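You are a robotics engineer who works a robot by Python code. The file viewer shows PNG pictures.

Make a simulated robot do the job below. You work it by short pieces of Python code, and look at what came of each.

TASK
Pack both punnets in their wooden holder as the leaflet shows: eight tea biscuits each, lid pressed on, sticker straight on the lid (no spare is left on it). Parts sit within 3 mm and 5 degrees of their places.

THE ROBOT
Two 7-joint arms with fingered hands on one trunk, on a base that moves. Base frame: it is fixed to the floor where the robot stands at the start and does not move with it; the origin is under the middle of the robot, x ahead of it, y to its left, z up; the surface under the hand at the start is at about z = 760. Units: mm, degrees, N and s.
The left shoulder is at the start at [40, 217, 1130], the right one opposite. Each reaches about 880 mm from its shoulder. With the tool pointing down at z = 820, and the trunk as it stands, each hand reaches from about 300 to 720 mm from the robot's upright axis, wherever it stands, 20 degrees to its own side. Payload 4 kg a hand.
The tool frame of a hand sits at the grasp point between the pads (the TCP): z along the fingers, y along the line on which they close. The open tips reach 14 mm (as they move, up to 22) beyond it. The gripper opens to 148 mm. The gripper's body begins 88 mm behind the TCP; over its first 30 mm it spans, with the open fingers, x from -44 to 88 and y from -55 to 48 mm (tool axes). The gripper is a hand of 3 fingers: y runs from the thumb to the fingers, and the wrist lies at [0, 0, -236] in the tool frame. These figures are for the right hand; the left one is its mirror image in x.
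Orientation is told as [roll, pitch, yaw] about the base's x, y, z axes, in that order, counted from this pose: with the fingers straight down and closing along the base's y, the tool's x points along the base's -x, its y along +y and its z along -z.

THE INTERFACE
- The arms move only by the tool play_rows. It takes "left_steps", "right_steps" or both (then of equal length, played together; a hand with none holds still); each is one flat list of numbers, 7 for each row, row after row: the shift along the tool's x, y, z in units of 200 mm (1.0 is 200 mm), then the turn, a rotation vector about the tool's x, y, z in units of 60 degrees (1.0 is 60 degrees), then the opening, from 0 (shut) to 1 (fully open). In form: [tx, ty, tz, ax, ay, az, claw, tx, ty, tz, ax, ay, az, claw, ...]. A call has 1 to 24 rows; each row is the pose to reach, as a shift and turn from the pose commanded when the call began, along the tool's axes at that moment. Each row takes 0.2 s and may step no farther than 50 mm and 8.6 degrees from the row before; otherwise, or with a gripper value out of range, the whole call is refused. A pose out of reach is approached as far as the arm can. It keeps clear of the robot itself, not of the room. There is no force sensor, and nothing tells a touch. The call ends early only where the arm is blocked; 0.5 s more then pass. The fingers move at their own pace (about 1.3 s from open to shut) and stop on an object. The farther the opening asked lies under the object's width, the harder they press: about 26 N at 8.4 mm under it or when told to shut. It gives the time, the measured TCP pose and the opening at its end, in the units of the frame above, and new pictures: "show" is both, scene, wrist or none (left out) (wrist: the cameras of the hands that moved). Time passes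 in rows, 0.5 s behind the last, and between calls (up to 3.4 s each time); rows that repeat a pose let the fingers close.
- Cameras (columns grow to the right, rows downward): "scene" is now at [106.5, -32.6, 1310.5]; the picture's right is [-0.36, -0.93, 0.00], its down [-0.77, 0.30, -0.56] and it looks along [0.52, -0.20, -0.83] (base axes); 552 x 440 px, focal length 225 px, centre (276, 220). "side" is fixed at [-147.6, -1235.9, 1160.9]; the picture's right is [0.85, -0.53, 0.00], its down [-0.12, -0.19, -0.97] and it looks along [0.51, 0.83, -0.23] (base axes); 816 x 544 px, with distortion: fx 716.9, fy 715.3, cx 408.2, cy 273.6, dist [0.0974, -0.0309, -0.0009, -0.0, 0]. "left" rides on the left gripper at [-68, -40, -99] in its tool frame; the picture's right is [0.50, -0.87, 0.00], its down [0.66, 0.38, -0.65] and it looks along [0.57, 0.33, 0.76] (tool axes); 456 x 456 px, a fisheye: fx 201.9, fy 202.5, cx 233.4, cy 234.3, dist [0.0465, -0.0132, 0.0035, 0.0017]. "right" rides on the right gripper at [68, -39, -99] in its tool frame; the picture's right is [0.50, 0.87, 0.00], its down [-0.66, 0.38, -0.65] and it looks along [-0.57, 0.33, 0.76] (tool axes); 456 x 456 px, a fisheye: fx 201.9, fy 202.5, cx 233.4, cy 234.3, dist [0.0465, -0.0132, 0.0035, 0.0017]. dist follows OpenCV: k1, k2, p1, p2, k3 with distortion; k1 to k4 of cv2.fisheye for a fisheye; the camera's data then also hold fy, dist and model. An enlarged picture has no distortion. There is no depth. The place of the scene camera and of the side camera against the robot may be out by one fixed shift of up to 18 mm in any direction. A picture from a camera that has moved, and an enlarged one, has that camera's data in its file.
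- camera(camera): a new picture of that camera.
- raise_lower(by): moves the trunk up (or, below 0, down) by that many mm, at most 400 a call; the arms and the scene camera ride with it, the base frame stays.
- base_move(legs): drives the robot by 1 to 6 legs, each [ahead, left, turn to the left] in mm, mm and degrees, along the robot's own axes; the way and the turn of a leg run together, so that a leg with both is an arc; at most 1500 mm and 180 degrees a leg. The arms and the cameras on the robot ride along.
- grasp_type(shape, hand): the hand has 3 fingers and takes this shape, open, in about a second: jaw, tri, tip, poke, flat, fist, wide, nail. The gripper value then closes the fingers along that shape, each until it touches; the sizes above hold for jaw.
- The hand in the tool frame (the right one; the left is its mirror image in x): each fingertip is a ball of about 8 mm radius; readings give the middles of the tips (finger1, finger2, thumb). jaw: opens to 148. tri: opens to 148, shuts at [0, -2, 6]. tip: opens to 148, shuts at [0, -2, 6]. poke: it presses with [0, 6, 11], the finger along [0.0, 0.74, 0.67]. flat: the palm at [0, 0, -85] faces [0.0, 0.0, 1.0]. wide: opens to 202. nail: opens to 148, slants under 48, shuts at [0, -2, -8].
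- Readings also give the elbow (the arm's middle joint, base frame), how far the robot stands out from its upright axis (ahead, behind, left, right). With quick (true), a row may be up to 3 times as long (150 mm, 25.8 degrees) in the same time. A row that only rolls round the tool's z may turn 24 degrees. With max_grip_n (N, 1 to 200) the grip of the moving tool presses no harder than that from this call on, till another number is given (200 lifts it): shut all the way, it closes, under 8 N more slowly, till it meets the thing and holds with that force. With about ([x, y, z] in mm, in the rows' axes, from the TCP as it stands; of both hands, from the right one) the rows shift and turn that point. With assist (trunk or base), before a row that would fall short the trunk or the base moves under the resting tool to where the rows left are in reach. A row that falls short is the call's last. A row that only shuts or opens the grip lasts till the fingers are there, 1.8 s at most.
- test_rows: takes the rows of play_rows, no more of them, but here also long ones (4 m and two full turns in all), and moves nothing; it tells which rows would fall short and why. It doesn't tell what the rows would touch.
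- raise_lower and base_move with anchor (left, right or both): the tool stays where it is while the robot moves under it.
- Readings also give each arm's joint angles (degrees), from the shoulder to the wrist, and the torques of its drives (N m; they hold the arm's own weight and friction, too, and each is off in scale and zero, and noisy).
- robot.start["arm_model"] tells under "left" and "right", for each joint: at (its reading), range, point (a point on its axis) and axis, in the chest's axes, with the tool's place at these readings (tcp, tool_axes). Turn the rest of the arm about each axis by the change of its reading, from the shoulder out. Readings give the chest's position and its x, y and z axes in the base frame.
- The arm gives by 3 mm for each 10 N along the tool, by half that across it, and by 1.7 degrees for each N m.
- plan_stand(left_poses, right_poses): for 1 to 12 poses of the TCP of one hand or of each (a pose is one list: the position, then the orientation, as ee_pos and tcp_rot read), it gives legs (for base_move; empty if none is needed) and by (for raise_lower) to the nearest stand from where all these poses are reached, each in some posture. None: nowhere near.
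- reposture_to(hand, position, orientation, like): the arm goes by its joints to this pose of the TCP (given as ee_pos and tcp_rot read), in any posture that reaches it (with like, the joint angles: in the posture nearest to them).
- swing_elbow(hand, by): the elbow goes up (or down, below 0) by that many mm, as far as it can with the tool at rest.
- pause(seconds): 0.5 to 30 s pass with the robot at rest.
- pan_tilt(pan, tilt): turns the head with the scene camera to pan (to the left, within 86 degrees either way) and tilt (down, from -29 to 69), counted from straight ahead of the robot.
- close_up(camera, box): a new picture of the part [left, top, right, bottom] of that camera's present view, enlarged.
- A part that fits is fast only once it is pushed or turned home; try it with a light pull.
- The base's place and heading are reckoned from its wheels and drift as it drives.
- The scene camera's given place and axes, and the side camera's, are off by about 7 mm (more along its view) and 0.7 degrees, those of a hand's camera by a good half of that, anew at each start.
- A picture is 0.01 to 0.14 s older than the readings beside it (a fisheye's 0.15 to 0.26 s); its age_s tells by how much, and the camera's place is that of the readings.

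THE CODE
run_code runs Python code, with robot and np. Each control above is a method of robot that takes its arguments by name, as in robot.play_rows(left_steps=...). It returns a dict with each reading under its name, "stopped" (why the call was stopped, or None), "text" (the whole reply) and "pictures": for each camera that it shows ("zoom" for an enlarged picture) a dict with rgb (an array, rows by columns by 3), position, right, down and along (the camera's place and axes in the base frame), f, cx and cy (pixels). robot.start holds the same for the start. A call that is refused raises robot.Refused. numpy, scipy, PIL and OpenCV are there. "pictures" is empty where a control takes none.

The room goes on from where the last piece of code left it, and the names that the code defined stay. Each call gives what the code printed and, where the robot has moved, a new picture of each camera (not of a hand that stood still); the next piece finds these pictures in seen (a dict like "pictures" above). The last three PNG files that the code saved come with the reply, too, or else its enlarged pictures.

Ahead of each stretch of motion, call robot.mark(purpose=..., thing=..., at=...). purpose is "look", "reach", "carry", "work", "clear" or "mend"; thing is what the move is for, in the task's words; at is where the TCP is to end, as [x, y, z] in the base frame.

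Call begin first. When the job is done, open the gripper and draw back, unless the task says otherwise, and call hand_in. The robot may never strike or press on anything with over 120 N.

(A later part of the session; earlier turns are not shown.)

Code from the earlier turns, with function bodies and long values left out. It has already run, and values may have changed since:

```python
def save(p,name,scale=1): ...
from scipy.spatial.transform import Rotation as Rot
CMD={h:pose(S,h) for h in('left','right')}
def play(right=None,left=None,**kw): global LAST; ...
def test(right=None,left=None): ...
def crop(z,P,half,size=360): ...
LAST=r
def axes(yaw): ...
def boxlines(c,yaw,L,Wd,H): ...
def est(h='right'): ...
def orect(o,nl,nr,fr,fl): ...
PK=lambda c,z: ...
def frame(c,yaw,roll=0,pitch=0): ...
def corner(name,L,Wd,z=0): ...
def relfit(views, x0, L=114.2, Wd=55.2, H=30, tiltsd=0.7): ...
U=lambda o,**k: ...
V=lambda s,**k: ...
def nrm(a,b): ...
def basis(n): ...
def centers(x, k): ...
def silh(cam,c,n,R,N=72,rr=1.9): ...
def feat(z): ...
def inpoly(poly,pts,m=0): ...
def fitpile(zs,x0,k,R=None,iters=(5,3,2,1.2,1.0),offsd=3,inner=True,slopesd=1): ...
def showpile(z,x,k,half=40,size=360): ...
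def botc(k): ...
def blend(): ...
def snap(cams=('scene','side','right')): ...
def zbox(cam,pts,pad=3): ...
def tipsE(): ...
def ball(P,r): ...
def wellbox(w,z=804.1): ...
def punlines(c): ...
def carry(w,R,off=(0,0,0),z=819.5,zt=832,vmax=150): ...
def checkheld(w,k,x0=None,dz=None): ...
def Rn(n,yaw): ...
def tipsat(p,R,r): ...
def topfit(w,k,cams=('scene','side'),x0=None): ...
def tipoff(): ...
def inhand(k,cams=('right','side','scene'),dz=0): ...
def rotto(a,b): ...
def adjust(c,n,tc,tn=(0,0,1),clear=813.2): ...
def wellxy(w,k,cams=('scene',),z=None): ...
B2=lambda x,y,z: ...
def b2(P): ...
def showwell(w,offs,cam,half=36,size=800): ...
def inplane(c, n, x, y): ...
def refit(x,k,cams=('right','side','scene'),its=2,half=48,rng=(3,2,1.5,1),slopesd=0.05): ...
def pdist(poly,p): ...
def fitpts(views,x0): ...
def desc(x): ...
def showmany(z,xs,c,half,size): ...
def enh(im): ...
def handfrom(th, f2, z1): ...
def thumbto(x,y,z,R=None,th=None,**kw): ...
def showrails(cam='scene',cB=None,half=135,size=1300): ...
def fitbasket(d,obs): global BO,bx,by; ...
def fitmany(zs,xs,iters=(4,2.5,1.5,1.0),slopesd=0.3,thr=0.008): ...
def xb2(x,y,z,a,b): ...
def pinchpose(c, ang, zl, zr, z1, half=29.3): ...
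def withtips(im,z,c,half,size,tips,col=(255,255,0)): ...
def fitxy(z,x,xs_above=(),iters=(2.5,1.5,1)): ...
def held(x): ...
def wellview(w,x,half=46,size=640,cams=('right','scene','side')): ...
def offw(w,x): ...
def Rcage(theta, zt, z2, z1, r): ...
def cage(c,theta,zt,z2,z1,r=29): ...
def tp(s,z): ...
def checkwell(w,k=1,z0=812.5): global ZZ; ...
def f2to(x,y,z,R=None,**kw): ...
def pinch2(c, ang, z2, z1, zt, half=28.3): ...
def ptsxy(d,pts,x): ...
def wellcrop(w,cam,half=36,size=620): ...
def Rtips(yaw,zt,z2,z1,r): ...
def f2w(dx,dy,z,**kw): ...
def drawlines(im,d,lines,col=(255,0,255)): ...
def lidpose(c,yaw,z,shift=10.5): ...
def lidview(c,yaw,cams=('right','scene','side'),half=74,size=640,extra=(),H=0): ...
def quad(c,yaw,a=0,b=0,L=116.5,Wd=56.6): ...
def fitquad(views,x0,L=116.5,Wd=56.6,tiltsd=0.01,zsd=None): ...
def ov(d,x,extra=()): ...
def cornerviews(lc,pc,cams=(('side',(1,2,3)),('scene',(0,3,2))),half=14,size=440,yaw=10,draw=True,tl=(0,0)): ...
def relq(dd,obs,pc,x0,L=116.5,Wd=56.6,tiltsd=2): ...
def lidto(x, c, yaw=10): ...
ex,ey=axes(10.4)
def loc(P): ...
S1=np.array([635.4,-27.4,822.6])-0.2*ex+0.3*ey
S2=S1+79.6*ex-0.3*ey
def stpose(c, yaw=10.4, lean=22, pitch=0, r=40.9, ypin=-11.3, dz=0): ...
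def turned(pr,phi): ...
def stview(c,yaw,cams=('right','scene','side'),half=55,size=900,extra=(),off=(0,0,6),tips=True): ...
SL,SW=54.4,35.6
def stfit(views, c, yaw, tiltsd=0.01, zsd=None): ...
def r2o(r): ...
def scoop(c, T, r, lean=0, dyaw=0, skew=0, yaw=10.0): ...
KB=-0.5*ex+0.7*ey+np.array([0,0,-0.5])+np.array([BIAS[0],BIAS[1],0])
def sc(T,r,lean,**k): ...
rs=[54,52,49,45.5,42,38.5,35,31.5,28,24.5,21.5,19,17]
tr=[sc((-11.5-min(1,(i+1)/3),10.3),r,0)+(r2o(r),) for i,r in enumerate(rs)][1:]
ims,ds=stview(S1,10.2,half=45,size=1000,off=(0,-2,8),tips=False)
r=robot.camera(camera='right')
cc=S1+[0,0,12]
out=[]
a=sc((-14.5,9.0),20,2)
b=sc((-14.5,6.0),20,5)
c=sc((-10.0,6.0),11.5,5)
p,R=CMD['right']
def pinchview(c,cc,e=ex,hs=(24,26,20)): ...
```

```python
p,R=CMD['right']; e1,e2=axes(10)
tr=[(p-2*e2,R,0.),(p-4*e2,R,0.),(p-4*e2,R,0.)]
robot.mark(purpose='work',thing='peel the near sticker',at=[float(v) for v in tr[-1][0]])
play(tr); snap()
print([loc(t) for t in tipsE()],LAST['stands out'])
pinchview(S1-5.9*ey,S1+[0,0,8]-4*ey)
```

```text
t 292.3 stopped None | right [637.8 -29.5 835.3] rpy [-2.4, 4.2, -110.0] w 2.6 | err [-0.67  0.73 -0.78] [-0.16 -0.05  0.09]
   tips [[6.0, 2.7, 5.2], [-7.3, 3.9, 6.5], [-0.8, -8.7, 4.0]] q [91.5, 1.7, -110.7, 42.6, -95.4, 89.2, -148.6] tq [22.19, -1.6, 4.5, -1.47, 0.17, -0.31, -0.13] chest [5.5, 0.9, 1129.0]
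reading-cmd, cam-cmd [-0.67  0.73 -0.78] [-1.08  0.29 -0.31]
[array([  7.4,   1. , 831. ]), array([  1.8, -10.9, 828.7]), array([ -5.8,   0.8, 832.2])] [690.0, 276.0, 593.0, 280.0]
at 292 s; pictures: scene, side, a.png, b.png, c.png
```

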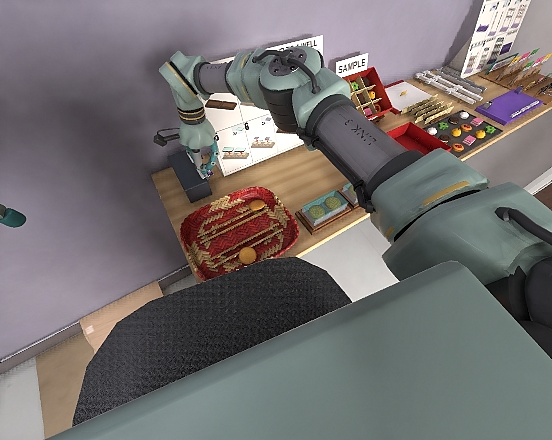

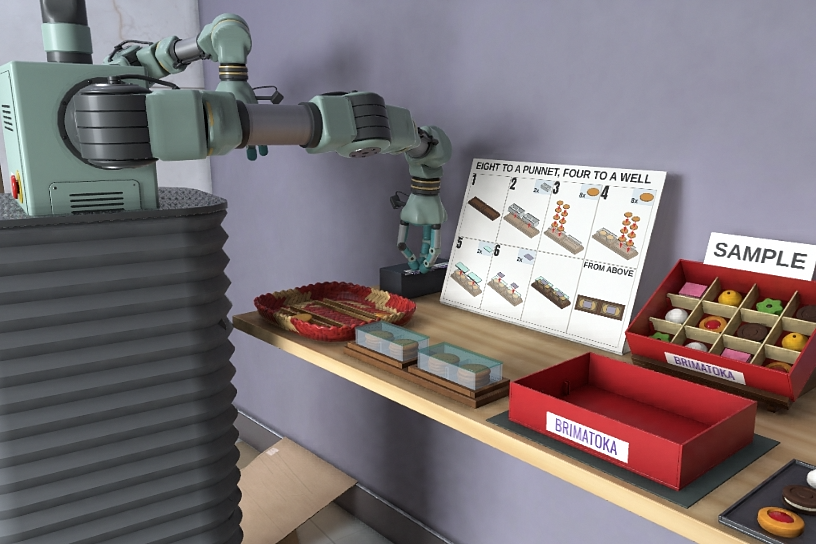

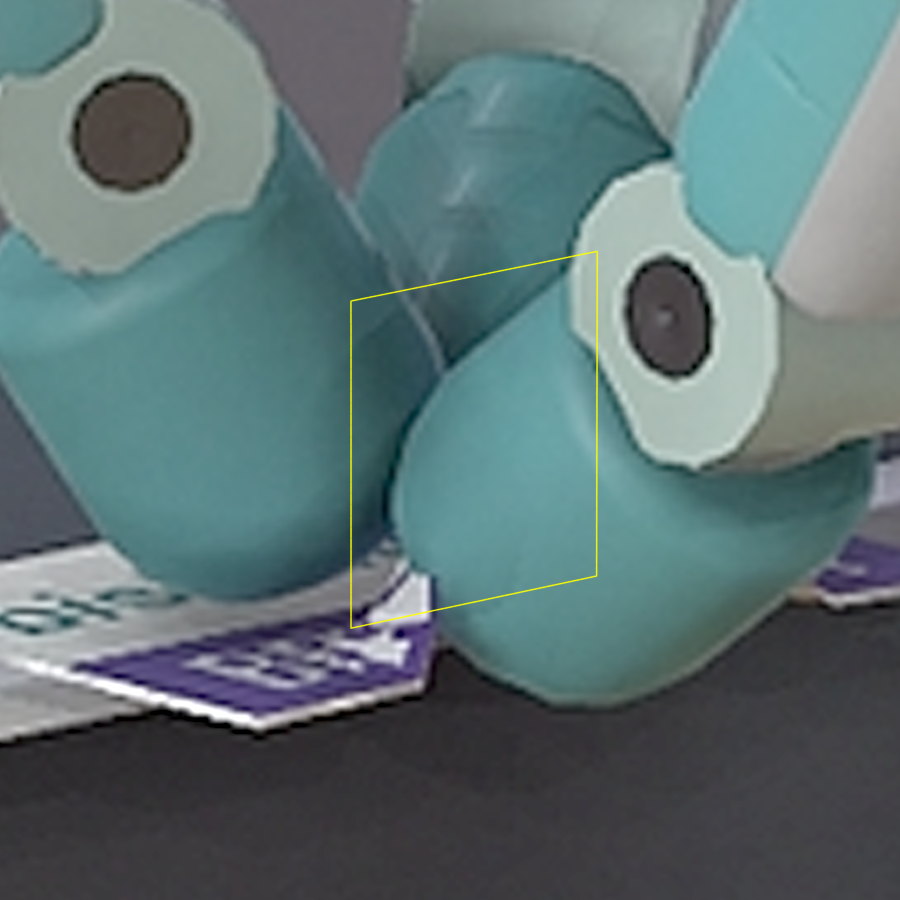

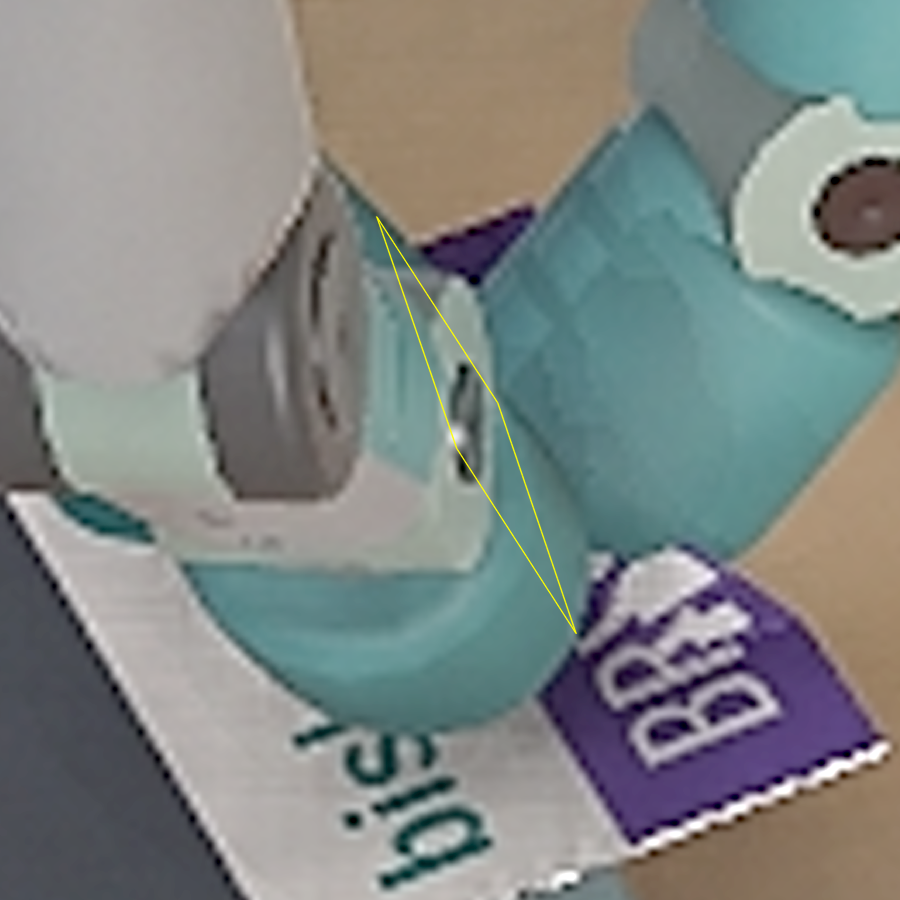

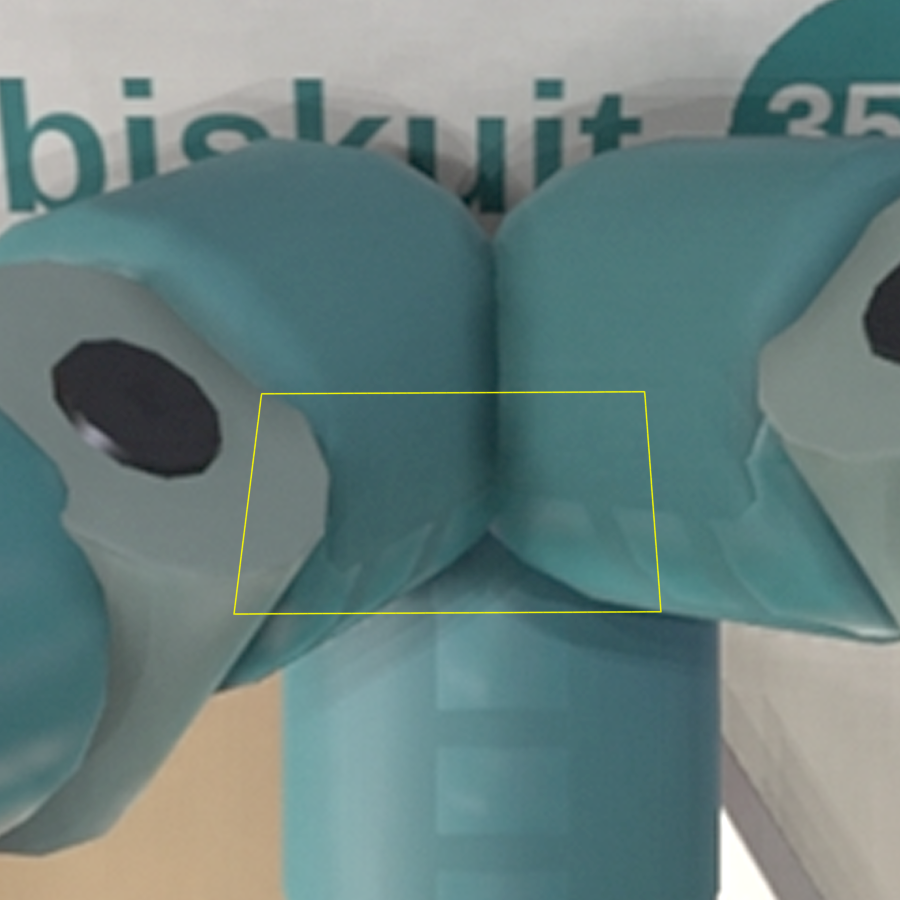

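```python
p,R=CMD['right']; pPinch=(p.copy(),R.copy())
tr=[(p+0.2*e2+[0,0,2],R,0.),(p+0.8*e2+[0,0,4],R,0.),(p+1.6*e2+[0,0,6],R,0.)]
robot.mark(purpose='work',thing='peel the near sticker',at=[float(v) for v in tr[-1][0]])
play(tr); snap()
print([loc(t) for t in tipsE()],LAST['stands out'])
ims,ds=stview(S1,10.2,half=36,size=1000,off=(0,-2,8),tips=False)
for im,n in zip(ims,'abc'): save(im,n+'.png')
```

```text
t 293.4 stopped None | right [637.2 -27.3 840.6] rpy [-2.4, 4.2, -110.0] w 2.4 | err [-0.99  1.35 -1.48] [-0.16 -0.05  0.09]
   tips [[5.6, 2.1, 4.9], [-7.3, 3.9, 6.5], [-0.8, -8.7, 4.0]] q [92.0, 1.8, -110.6, 43.0, -95.3, 89.5, -148.4] tq [26.38, -0.39, 5.44, -1.8, 0.01, -0.16, -0.11] chest [5.9, 1.6, 1126.2]
reading-cmd, cam-cmd [-0.99  1.35 -1.48] [-1.38  1.54 -2.44]
[array([  6.6,   3.2, 836.4]), array([  1.7,  -8.7, 833.7]), array([ -5.9,   3. , 837.3])] [690.0, 276.0, 593.0, 280.0]
at 293 s; pictures: scene, right, side, a.png, b.png, c.png
```

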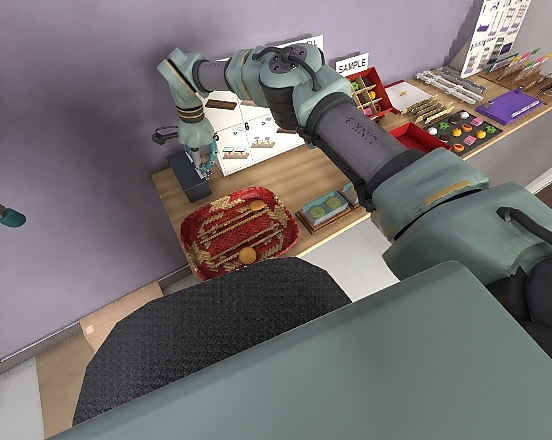

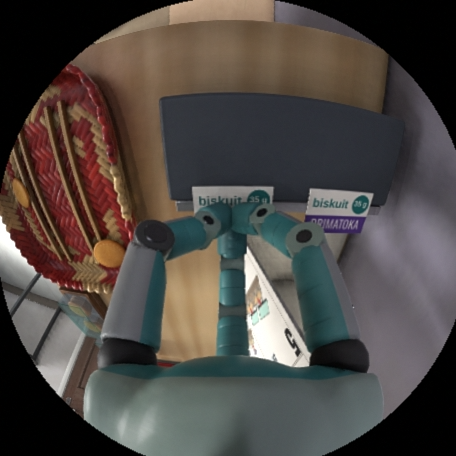

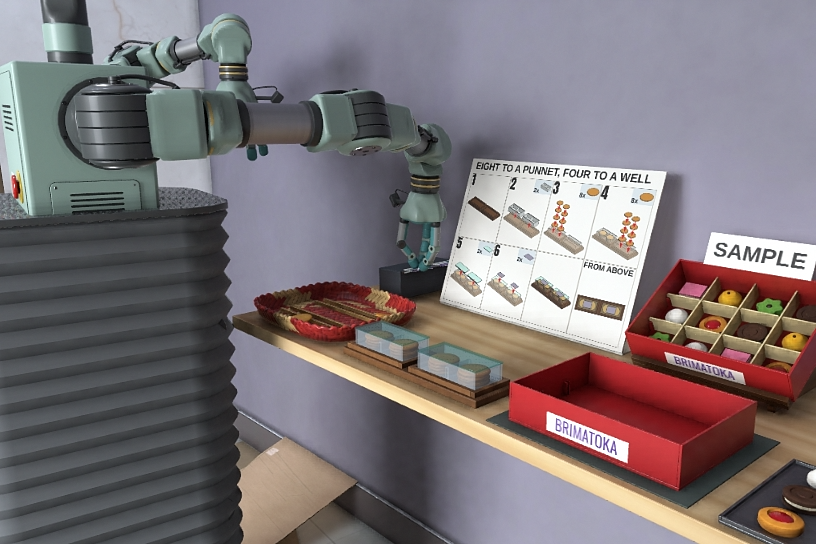

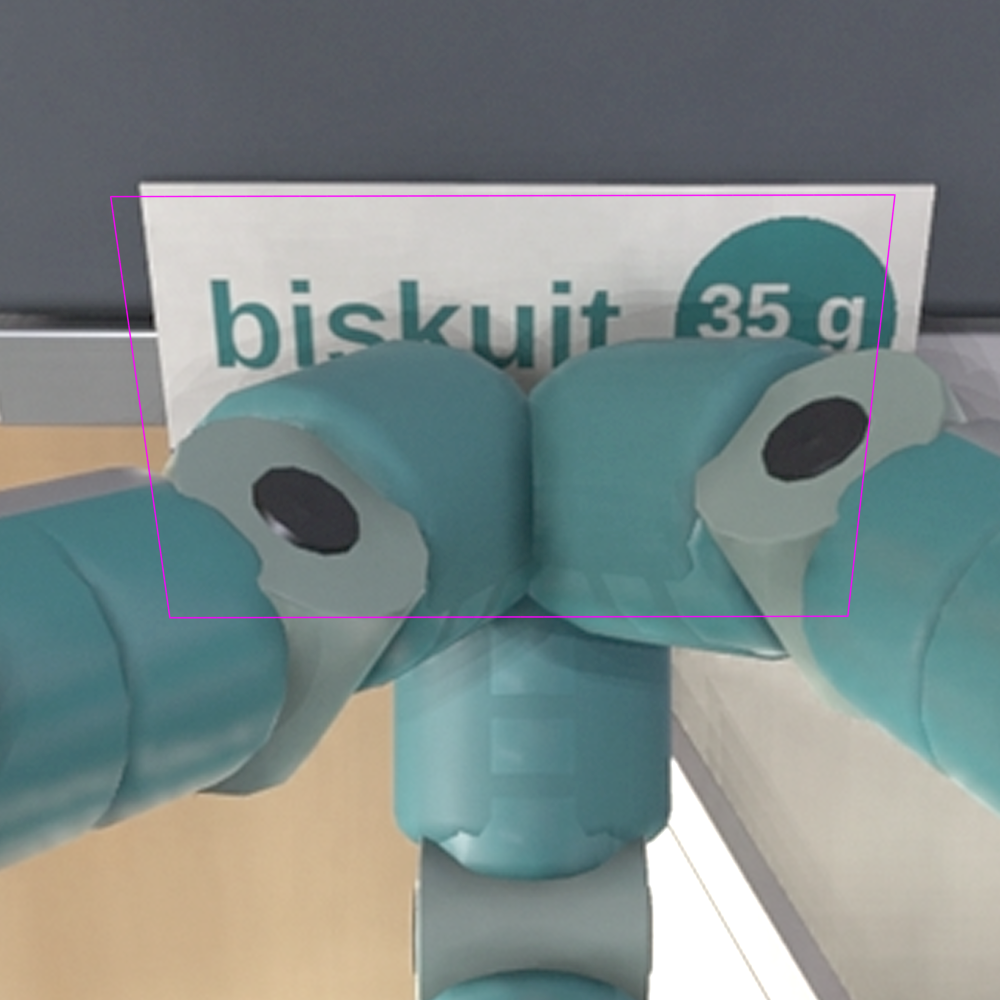

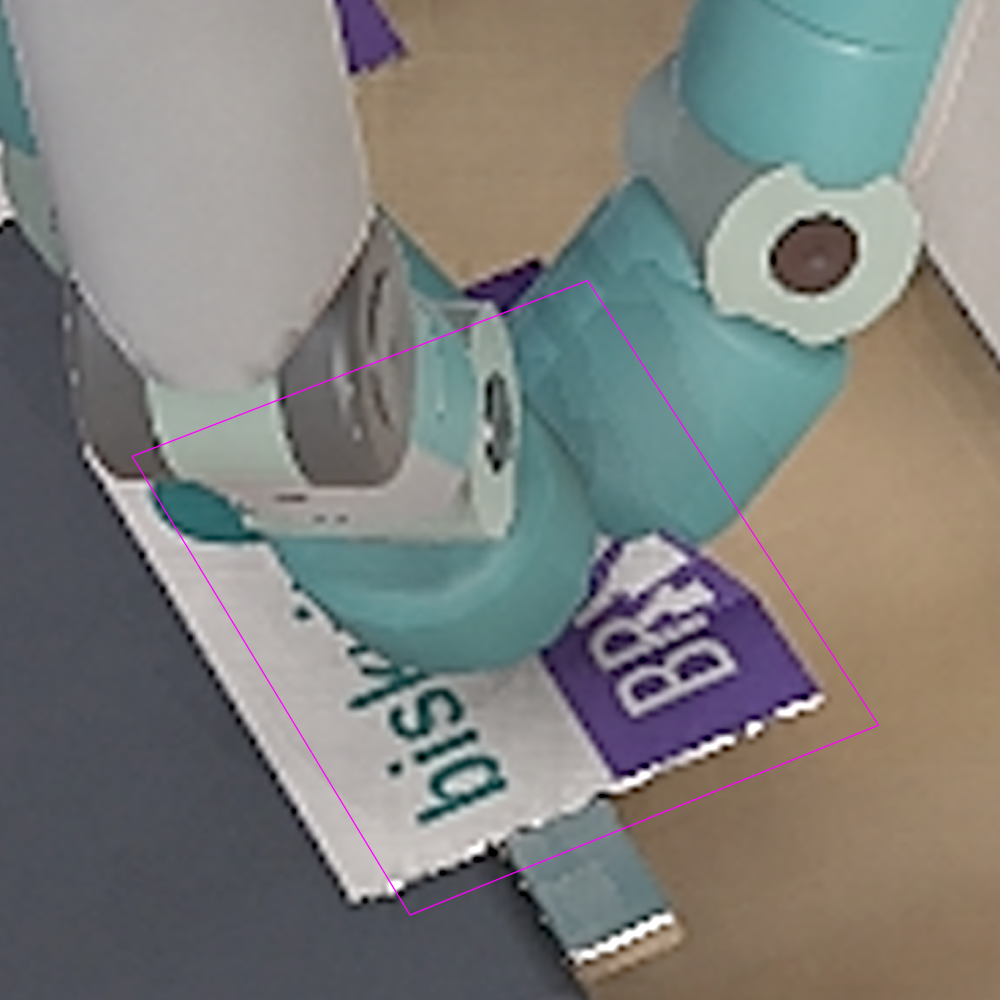

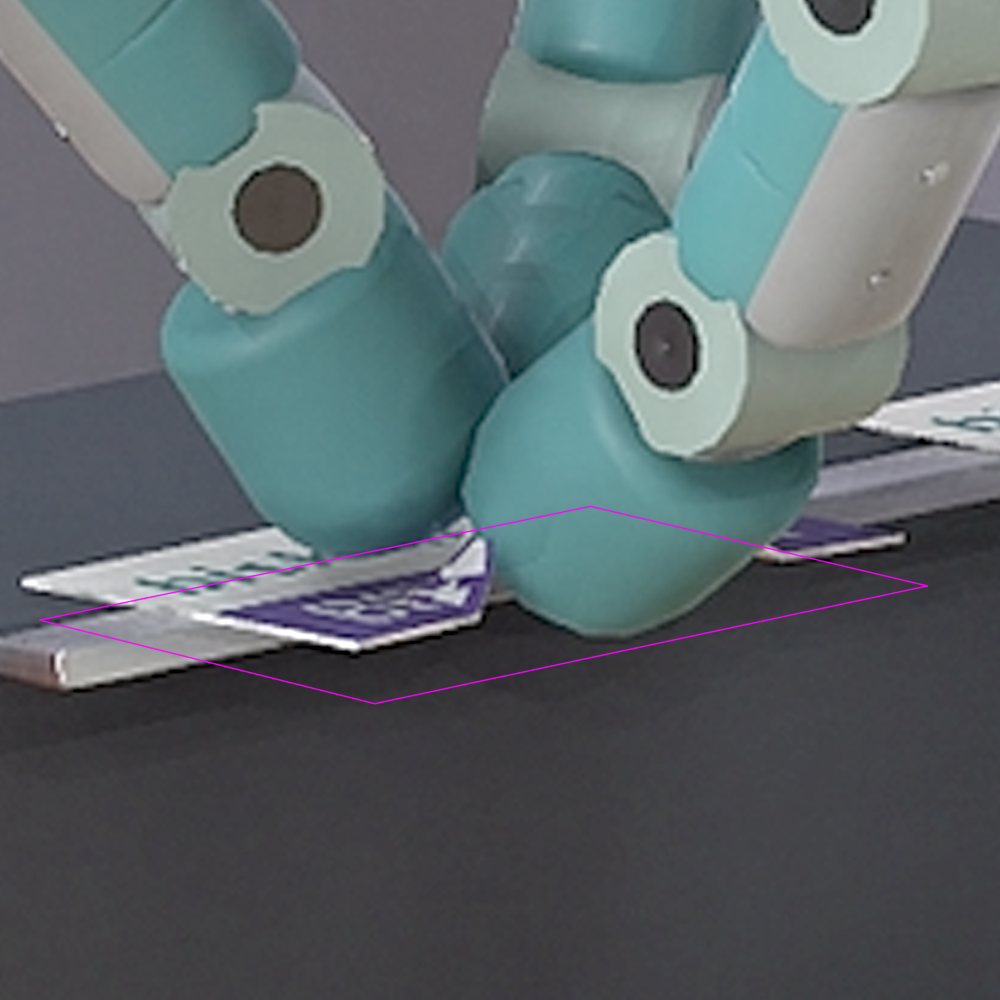

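```python
snap(('scene','side'))
Sm=S1+40*ex+20*ey-[0,0,20]
box=[np.array([S1+a*ex+b*ey+[0,0,zz] for a,b in((-42.8,7),(122,7),(122,75),(-42.8,75),(-42.8,7))]) for zz in(-1.3,-60.1)]
out=[]
for cam in('side','scene'):
    z=zbox(cam,ball(Sm,110),3); d=crop(z,Sm,95,1300); im=enh(d['rgb']).copy(); out.append(drawlines(im,d,box+[boxlines(S2,100.2,SL,SW,0)[0]],(255,255,0)))
save(out[0],'a.png'); save(out[1],'b.png')
z=zbox('side',ball(S1-20*ex,35),3); d=crop(z,S1-20*ex+[0,0,3],26,1200); save(enh(d['rgb']),'c.png')
```

```text
at 293 s; pictures: a.png, b.png, c.png
```

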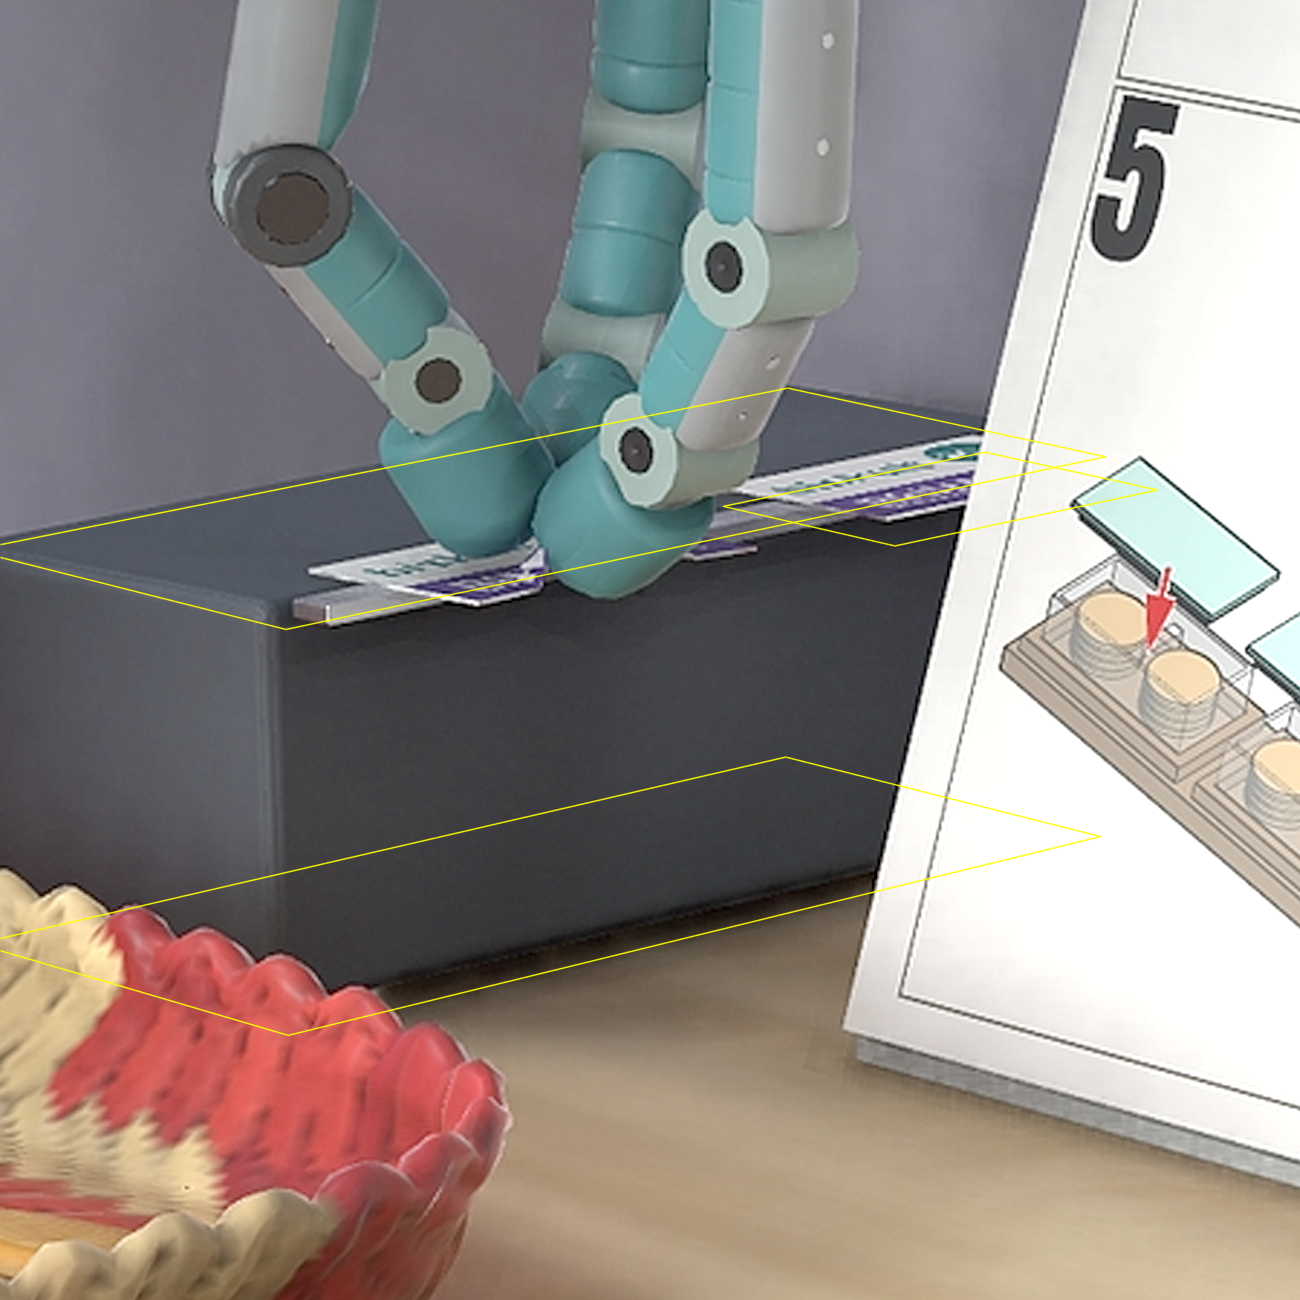

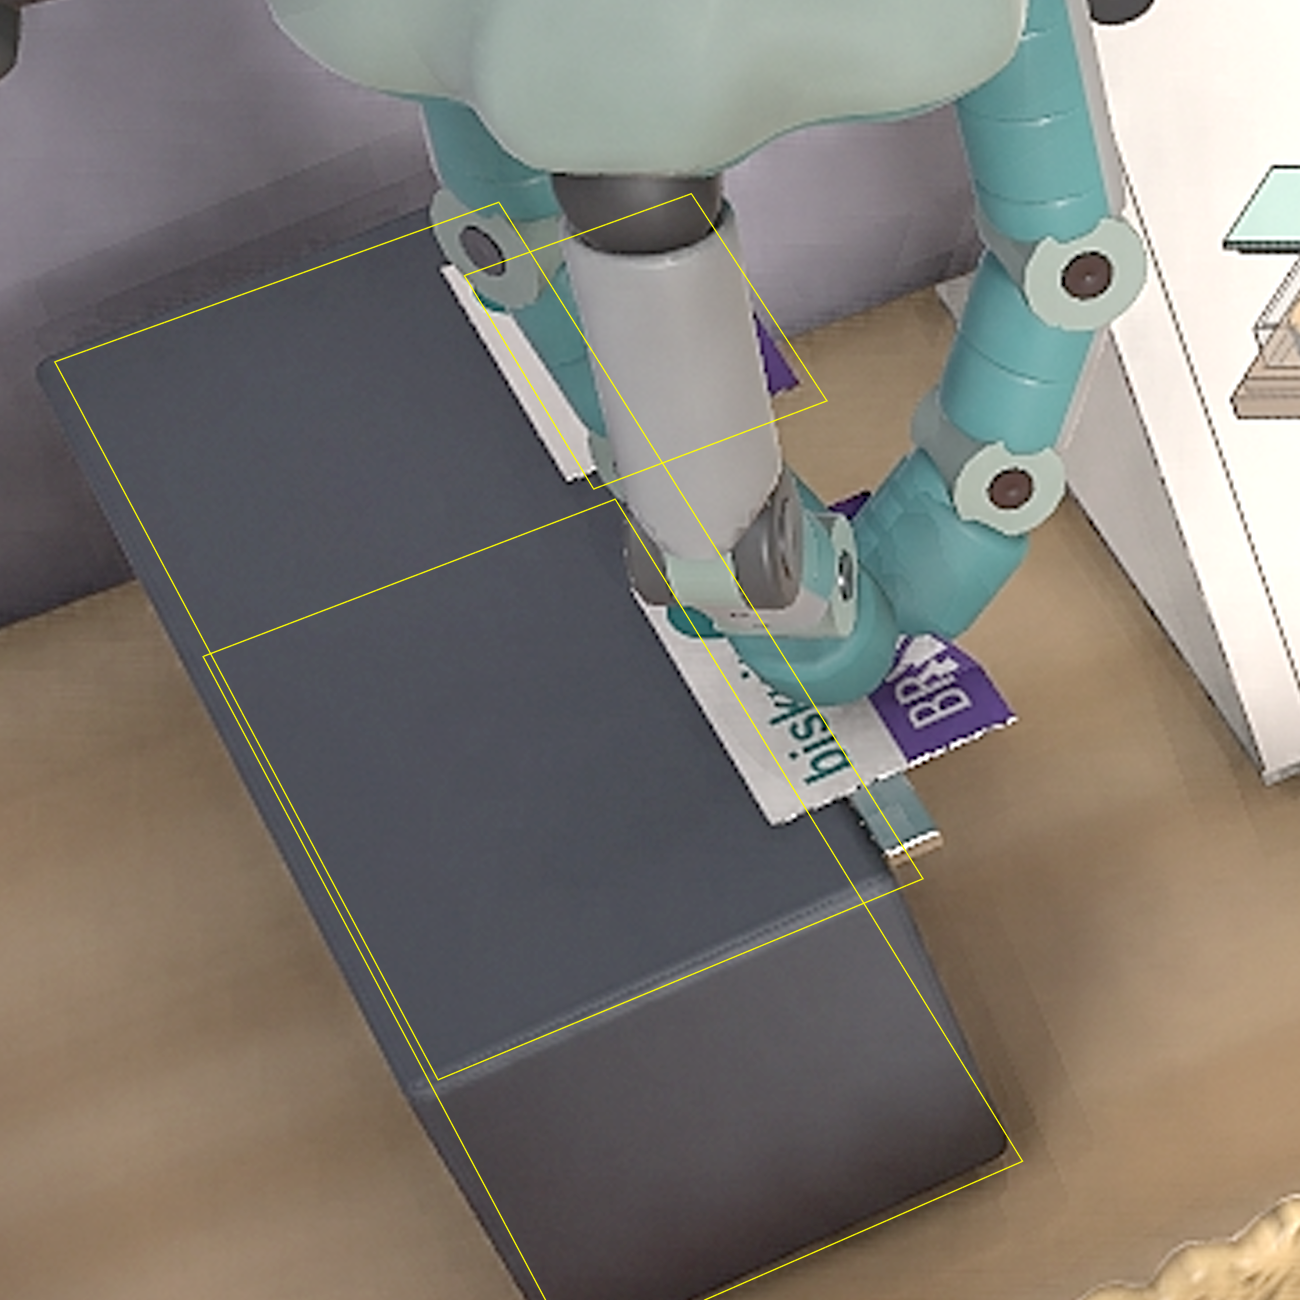

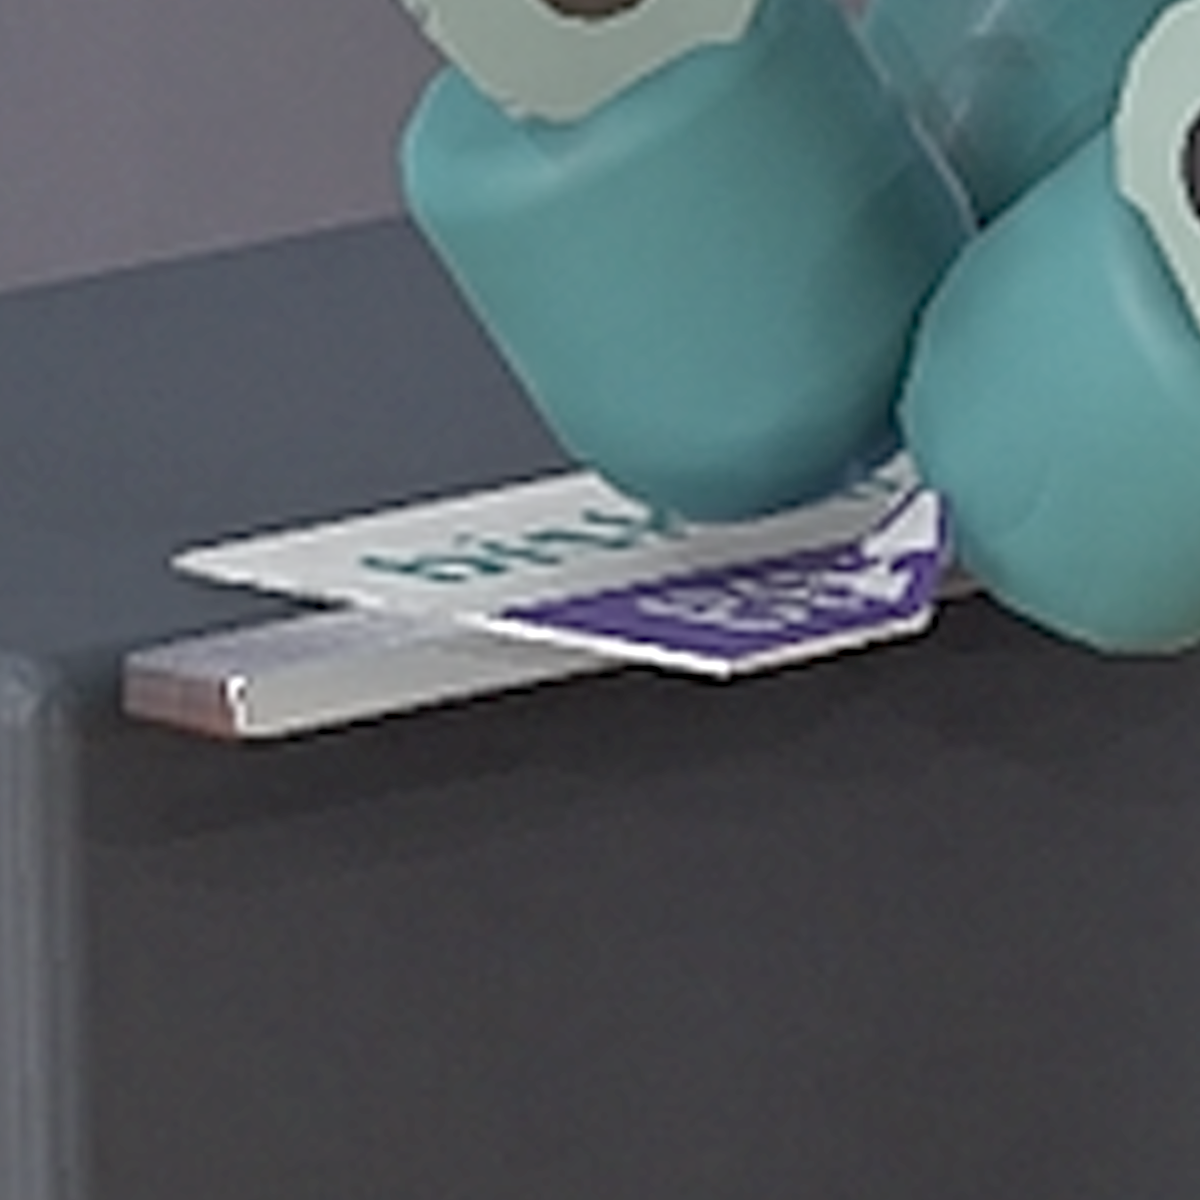

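```python
H=S1+1.3*e1-5.9*e2+[0,0,-0.4]-KB
def aboutH(pr,ang,skew=0,H_=None):
    H_=H if H_ is None else H_
    Q=Rot.from_rotvec(np.radians(ang)*e1).as_matrix(); return H_+Q@(pr[0]-H_),Q@pr[1]
p0,R0_=pPinch; base=(p0+[0,0,1.2],R0_)
tr=[(p0+0.8*e2+[0,0,3.8],R0_,0.),base+(0.,)]
for a in(5,10,15,20): tr.append(aboutH(base,a)+(0.,))
pr=aboutH(base,20); dirp=-0.85*e2+np.array([0,0,0.53])
for d in(1.5,3,4): tr.append((pr[0]+d*dirp,pr[1],0.))
p,R,_=tr[-1]
for q in([0,0,-95],[0,0,-136],[0,0,-236]): print(loc(p+R@q))
test(tr)
robot.mark(purpose='work',thing='peel the near sticker',at=[float(v) for v in tr[-1][0]])
play(tr,max_grip_n=18); snap()
print([loc(t) for t in tipsE()],LAST['stands out'])
def dispview(c=None,half=48):
    c=S1 if c is None else c; out=[]
    for cam in('right','scene','side'):
        cc=c+[0,0,6]; z=zbox(cam,ball(cc,half+10),3); d=crop(z,cc,half,1000); im=enh(d['rgb']).copy()
        out.append(drawlines(im,d,[box[0],boxlines(S1,100.2,SL,SW,0)[0],boxlines(S2,100.2,SL,SW,0)[0]],(255,255,0)))
    for im,n in zip(out,'abc'): save(im,n+'.png')
dispview()
```

```text
[  2.4 -52.3 925.6]
[  2.2 -69.7 962.7]
[   2.  -111.9 1053.4]
9 rows: every row is in reach
right fingertips at the last pose, as now bent (base frame): [[643.0, -33.0, 836.0], [640.0, -44.0, 830.0], [632.0, -34.0, 837.0]]
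t 295.5 stopped None | right [640.6 -37.  836.7] rpy [-13.3, 21.5, -112.5] w 2.5 | err [ 0.64  1.66 -2.79] [0.09 0.14 0.06]
   tips [[5.6, 2.1, 4.9], [-6.9, 4.2, 5.6], [0.5, -6.6, 4.2]] q [86.1, 10.8, -99.6, 42.6, -85.3, 85.5, -159.3] tq [27.21, 1.65, 6.29, -1.13, 0.63, 0.22, -0.13] chest [6.4, 1.6, 1126.2]
reading-cmd, cam-cmd [ 0.64  1.66 -2.79] [-0.64  2.76 -4.92]
[array([  7.4,  -5.3, 834.3]), array([  3. , -15.7, 828.6]), array([ -2.6,  -5.6, 834.9])] [704.0, 276.0, 593.0, 327.0]
at 295 s; pictures: scene, right, side, a.png, b.png, c.png
```

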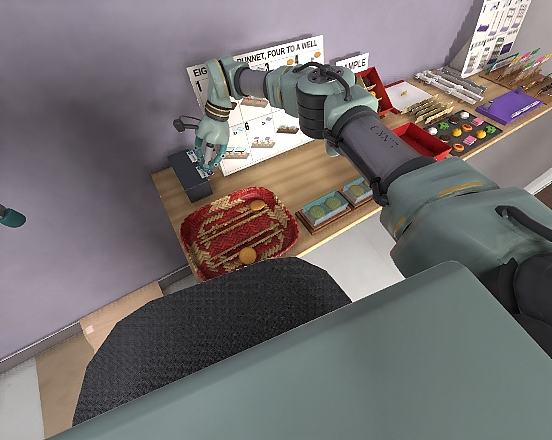

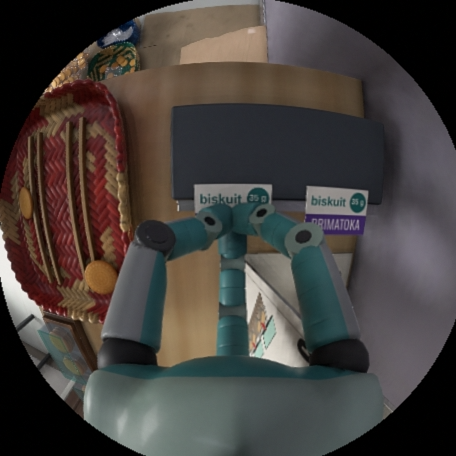

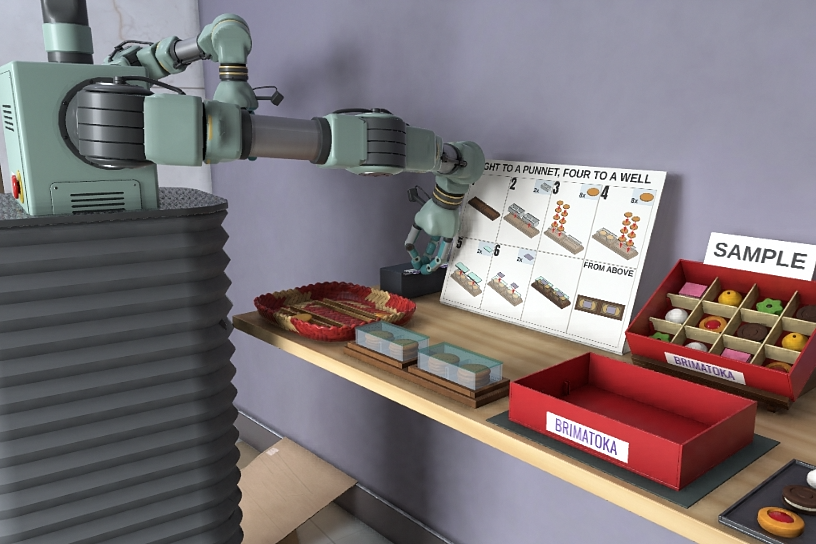

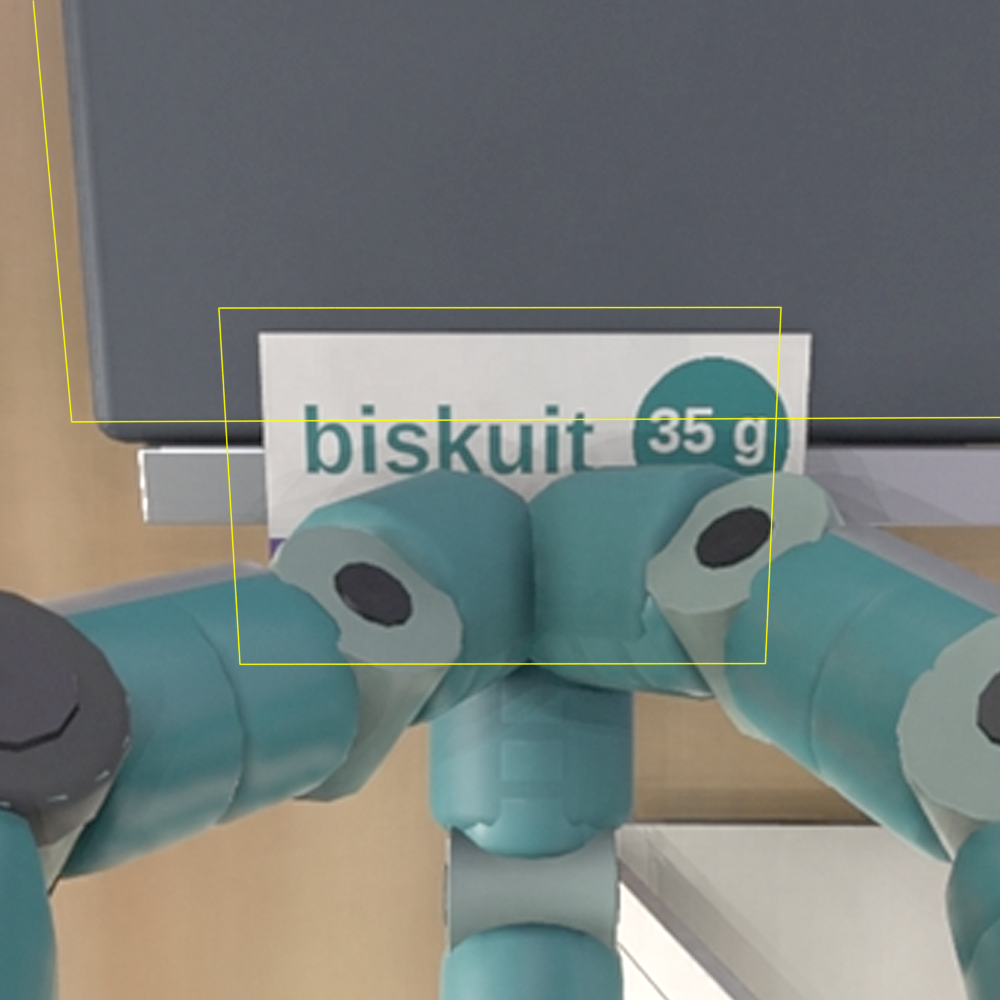

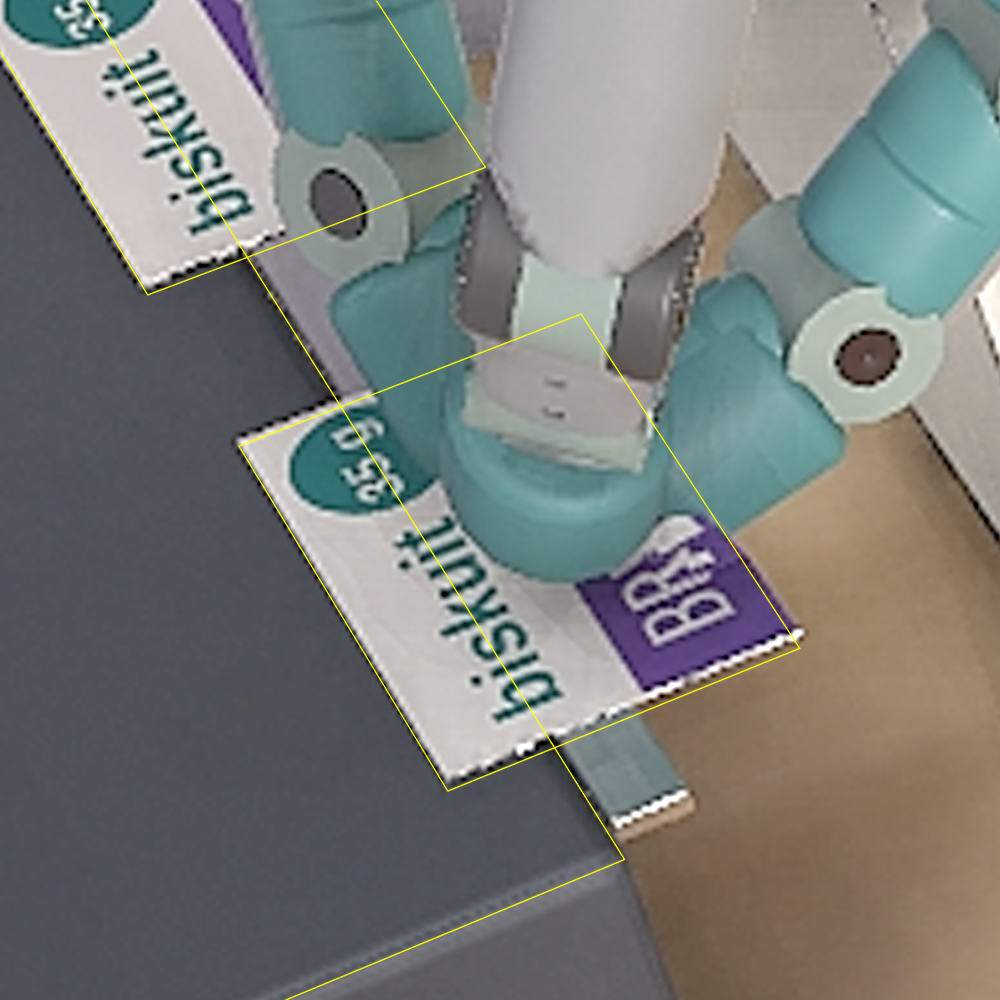

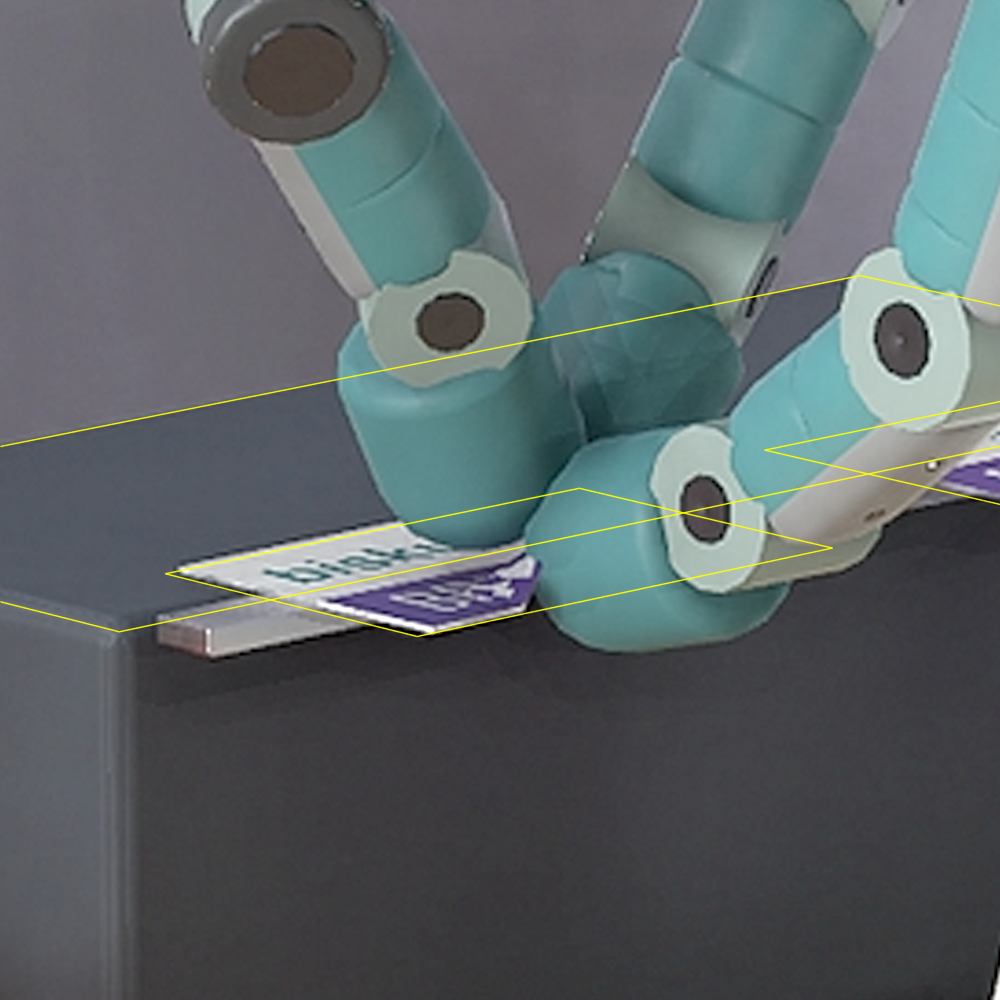

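```python
p,R=CMD['right']; pB=(p.copy(),R.copy())
tr=[]
for dy,dz,a in((-1.5,-2,2),(-3,-3.2,5),(-4.5,-3.6,7),(-6,-3.6,7)):
    Q=Rot.from_rotvec(np.radians(a)*e1).as_matrix(); c=p+R@[0,0,6]
    tr.append((c+dy*e2+[0,0,dz-0.25*a*0]+Q@(p-c),Q@R,0.))
robot.mark(purpose='work',thing='peel the near sticker',at=[float(v) for v in tr[-1][0]])
play(tr); snap()
print([loc(t) for t in tipsE()],LAST['stands out'])
dispview()
```

```text
t 296.7 stopped None | right [640.6 -41.7 834.3] rpy [-17.5, 27.5, -114.1] w 2.4 | err [-0.51  3.5  -1.24] [0.22 0.05 0.22]
   tips [[5.6, 2.1, 4.9], [-6.9, 4.2, 5.6], [0.5, -6.6, 4.2]] q [83.5, 12.4, -95.9, 39.4, -81.3, 86.4, -166.0] tq [24.79, 4.65, 4.53, -1.56, -0.04, 0.51, -0.12] chest [6.5, 1.4, 1126.2]
reading-cmd, cam-cmd [-0.51  3.5  -1.24] [0.14 4.   0.21]
[array([  7.5, -10.6, 833.2]), array([  3. , -20.3, 826.3]), array([ -2.6, -11. , 833.8])] [711.0, 276.0, 594.0, 333.0]
at 297 s; pictures: scene, right, side, a.png, b.png, c.png
```

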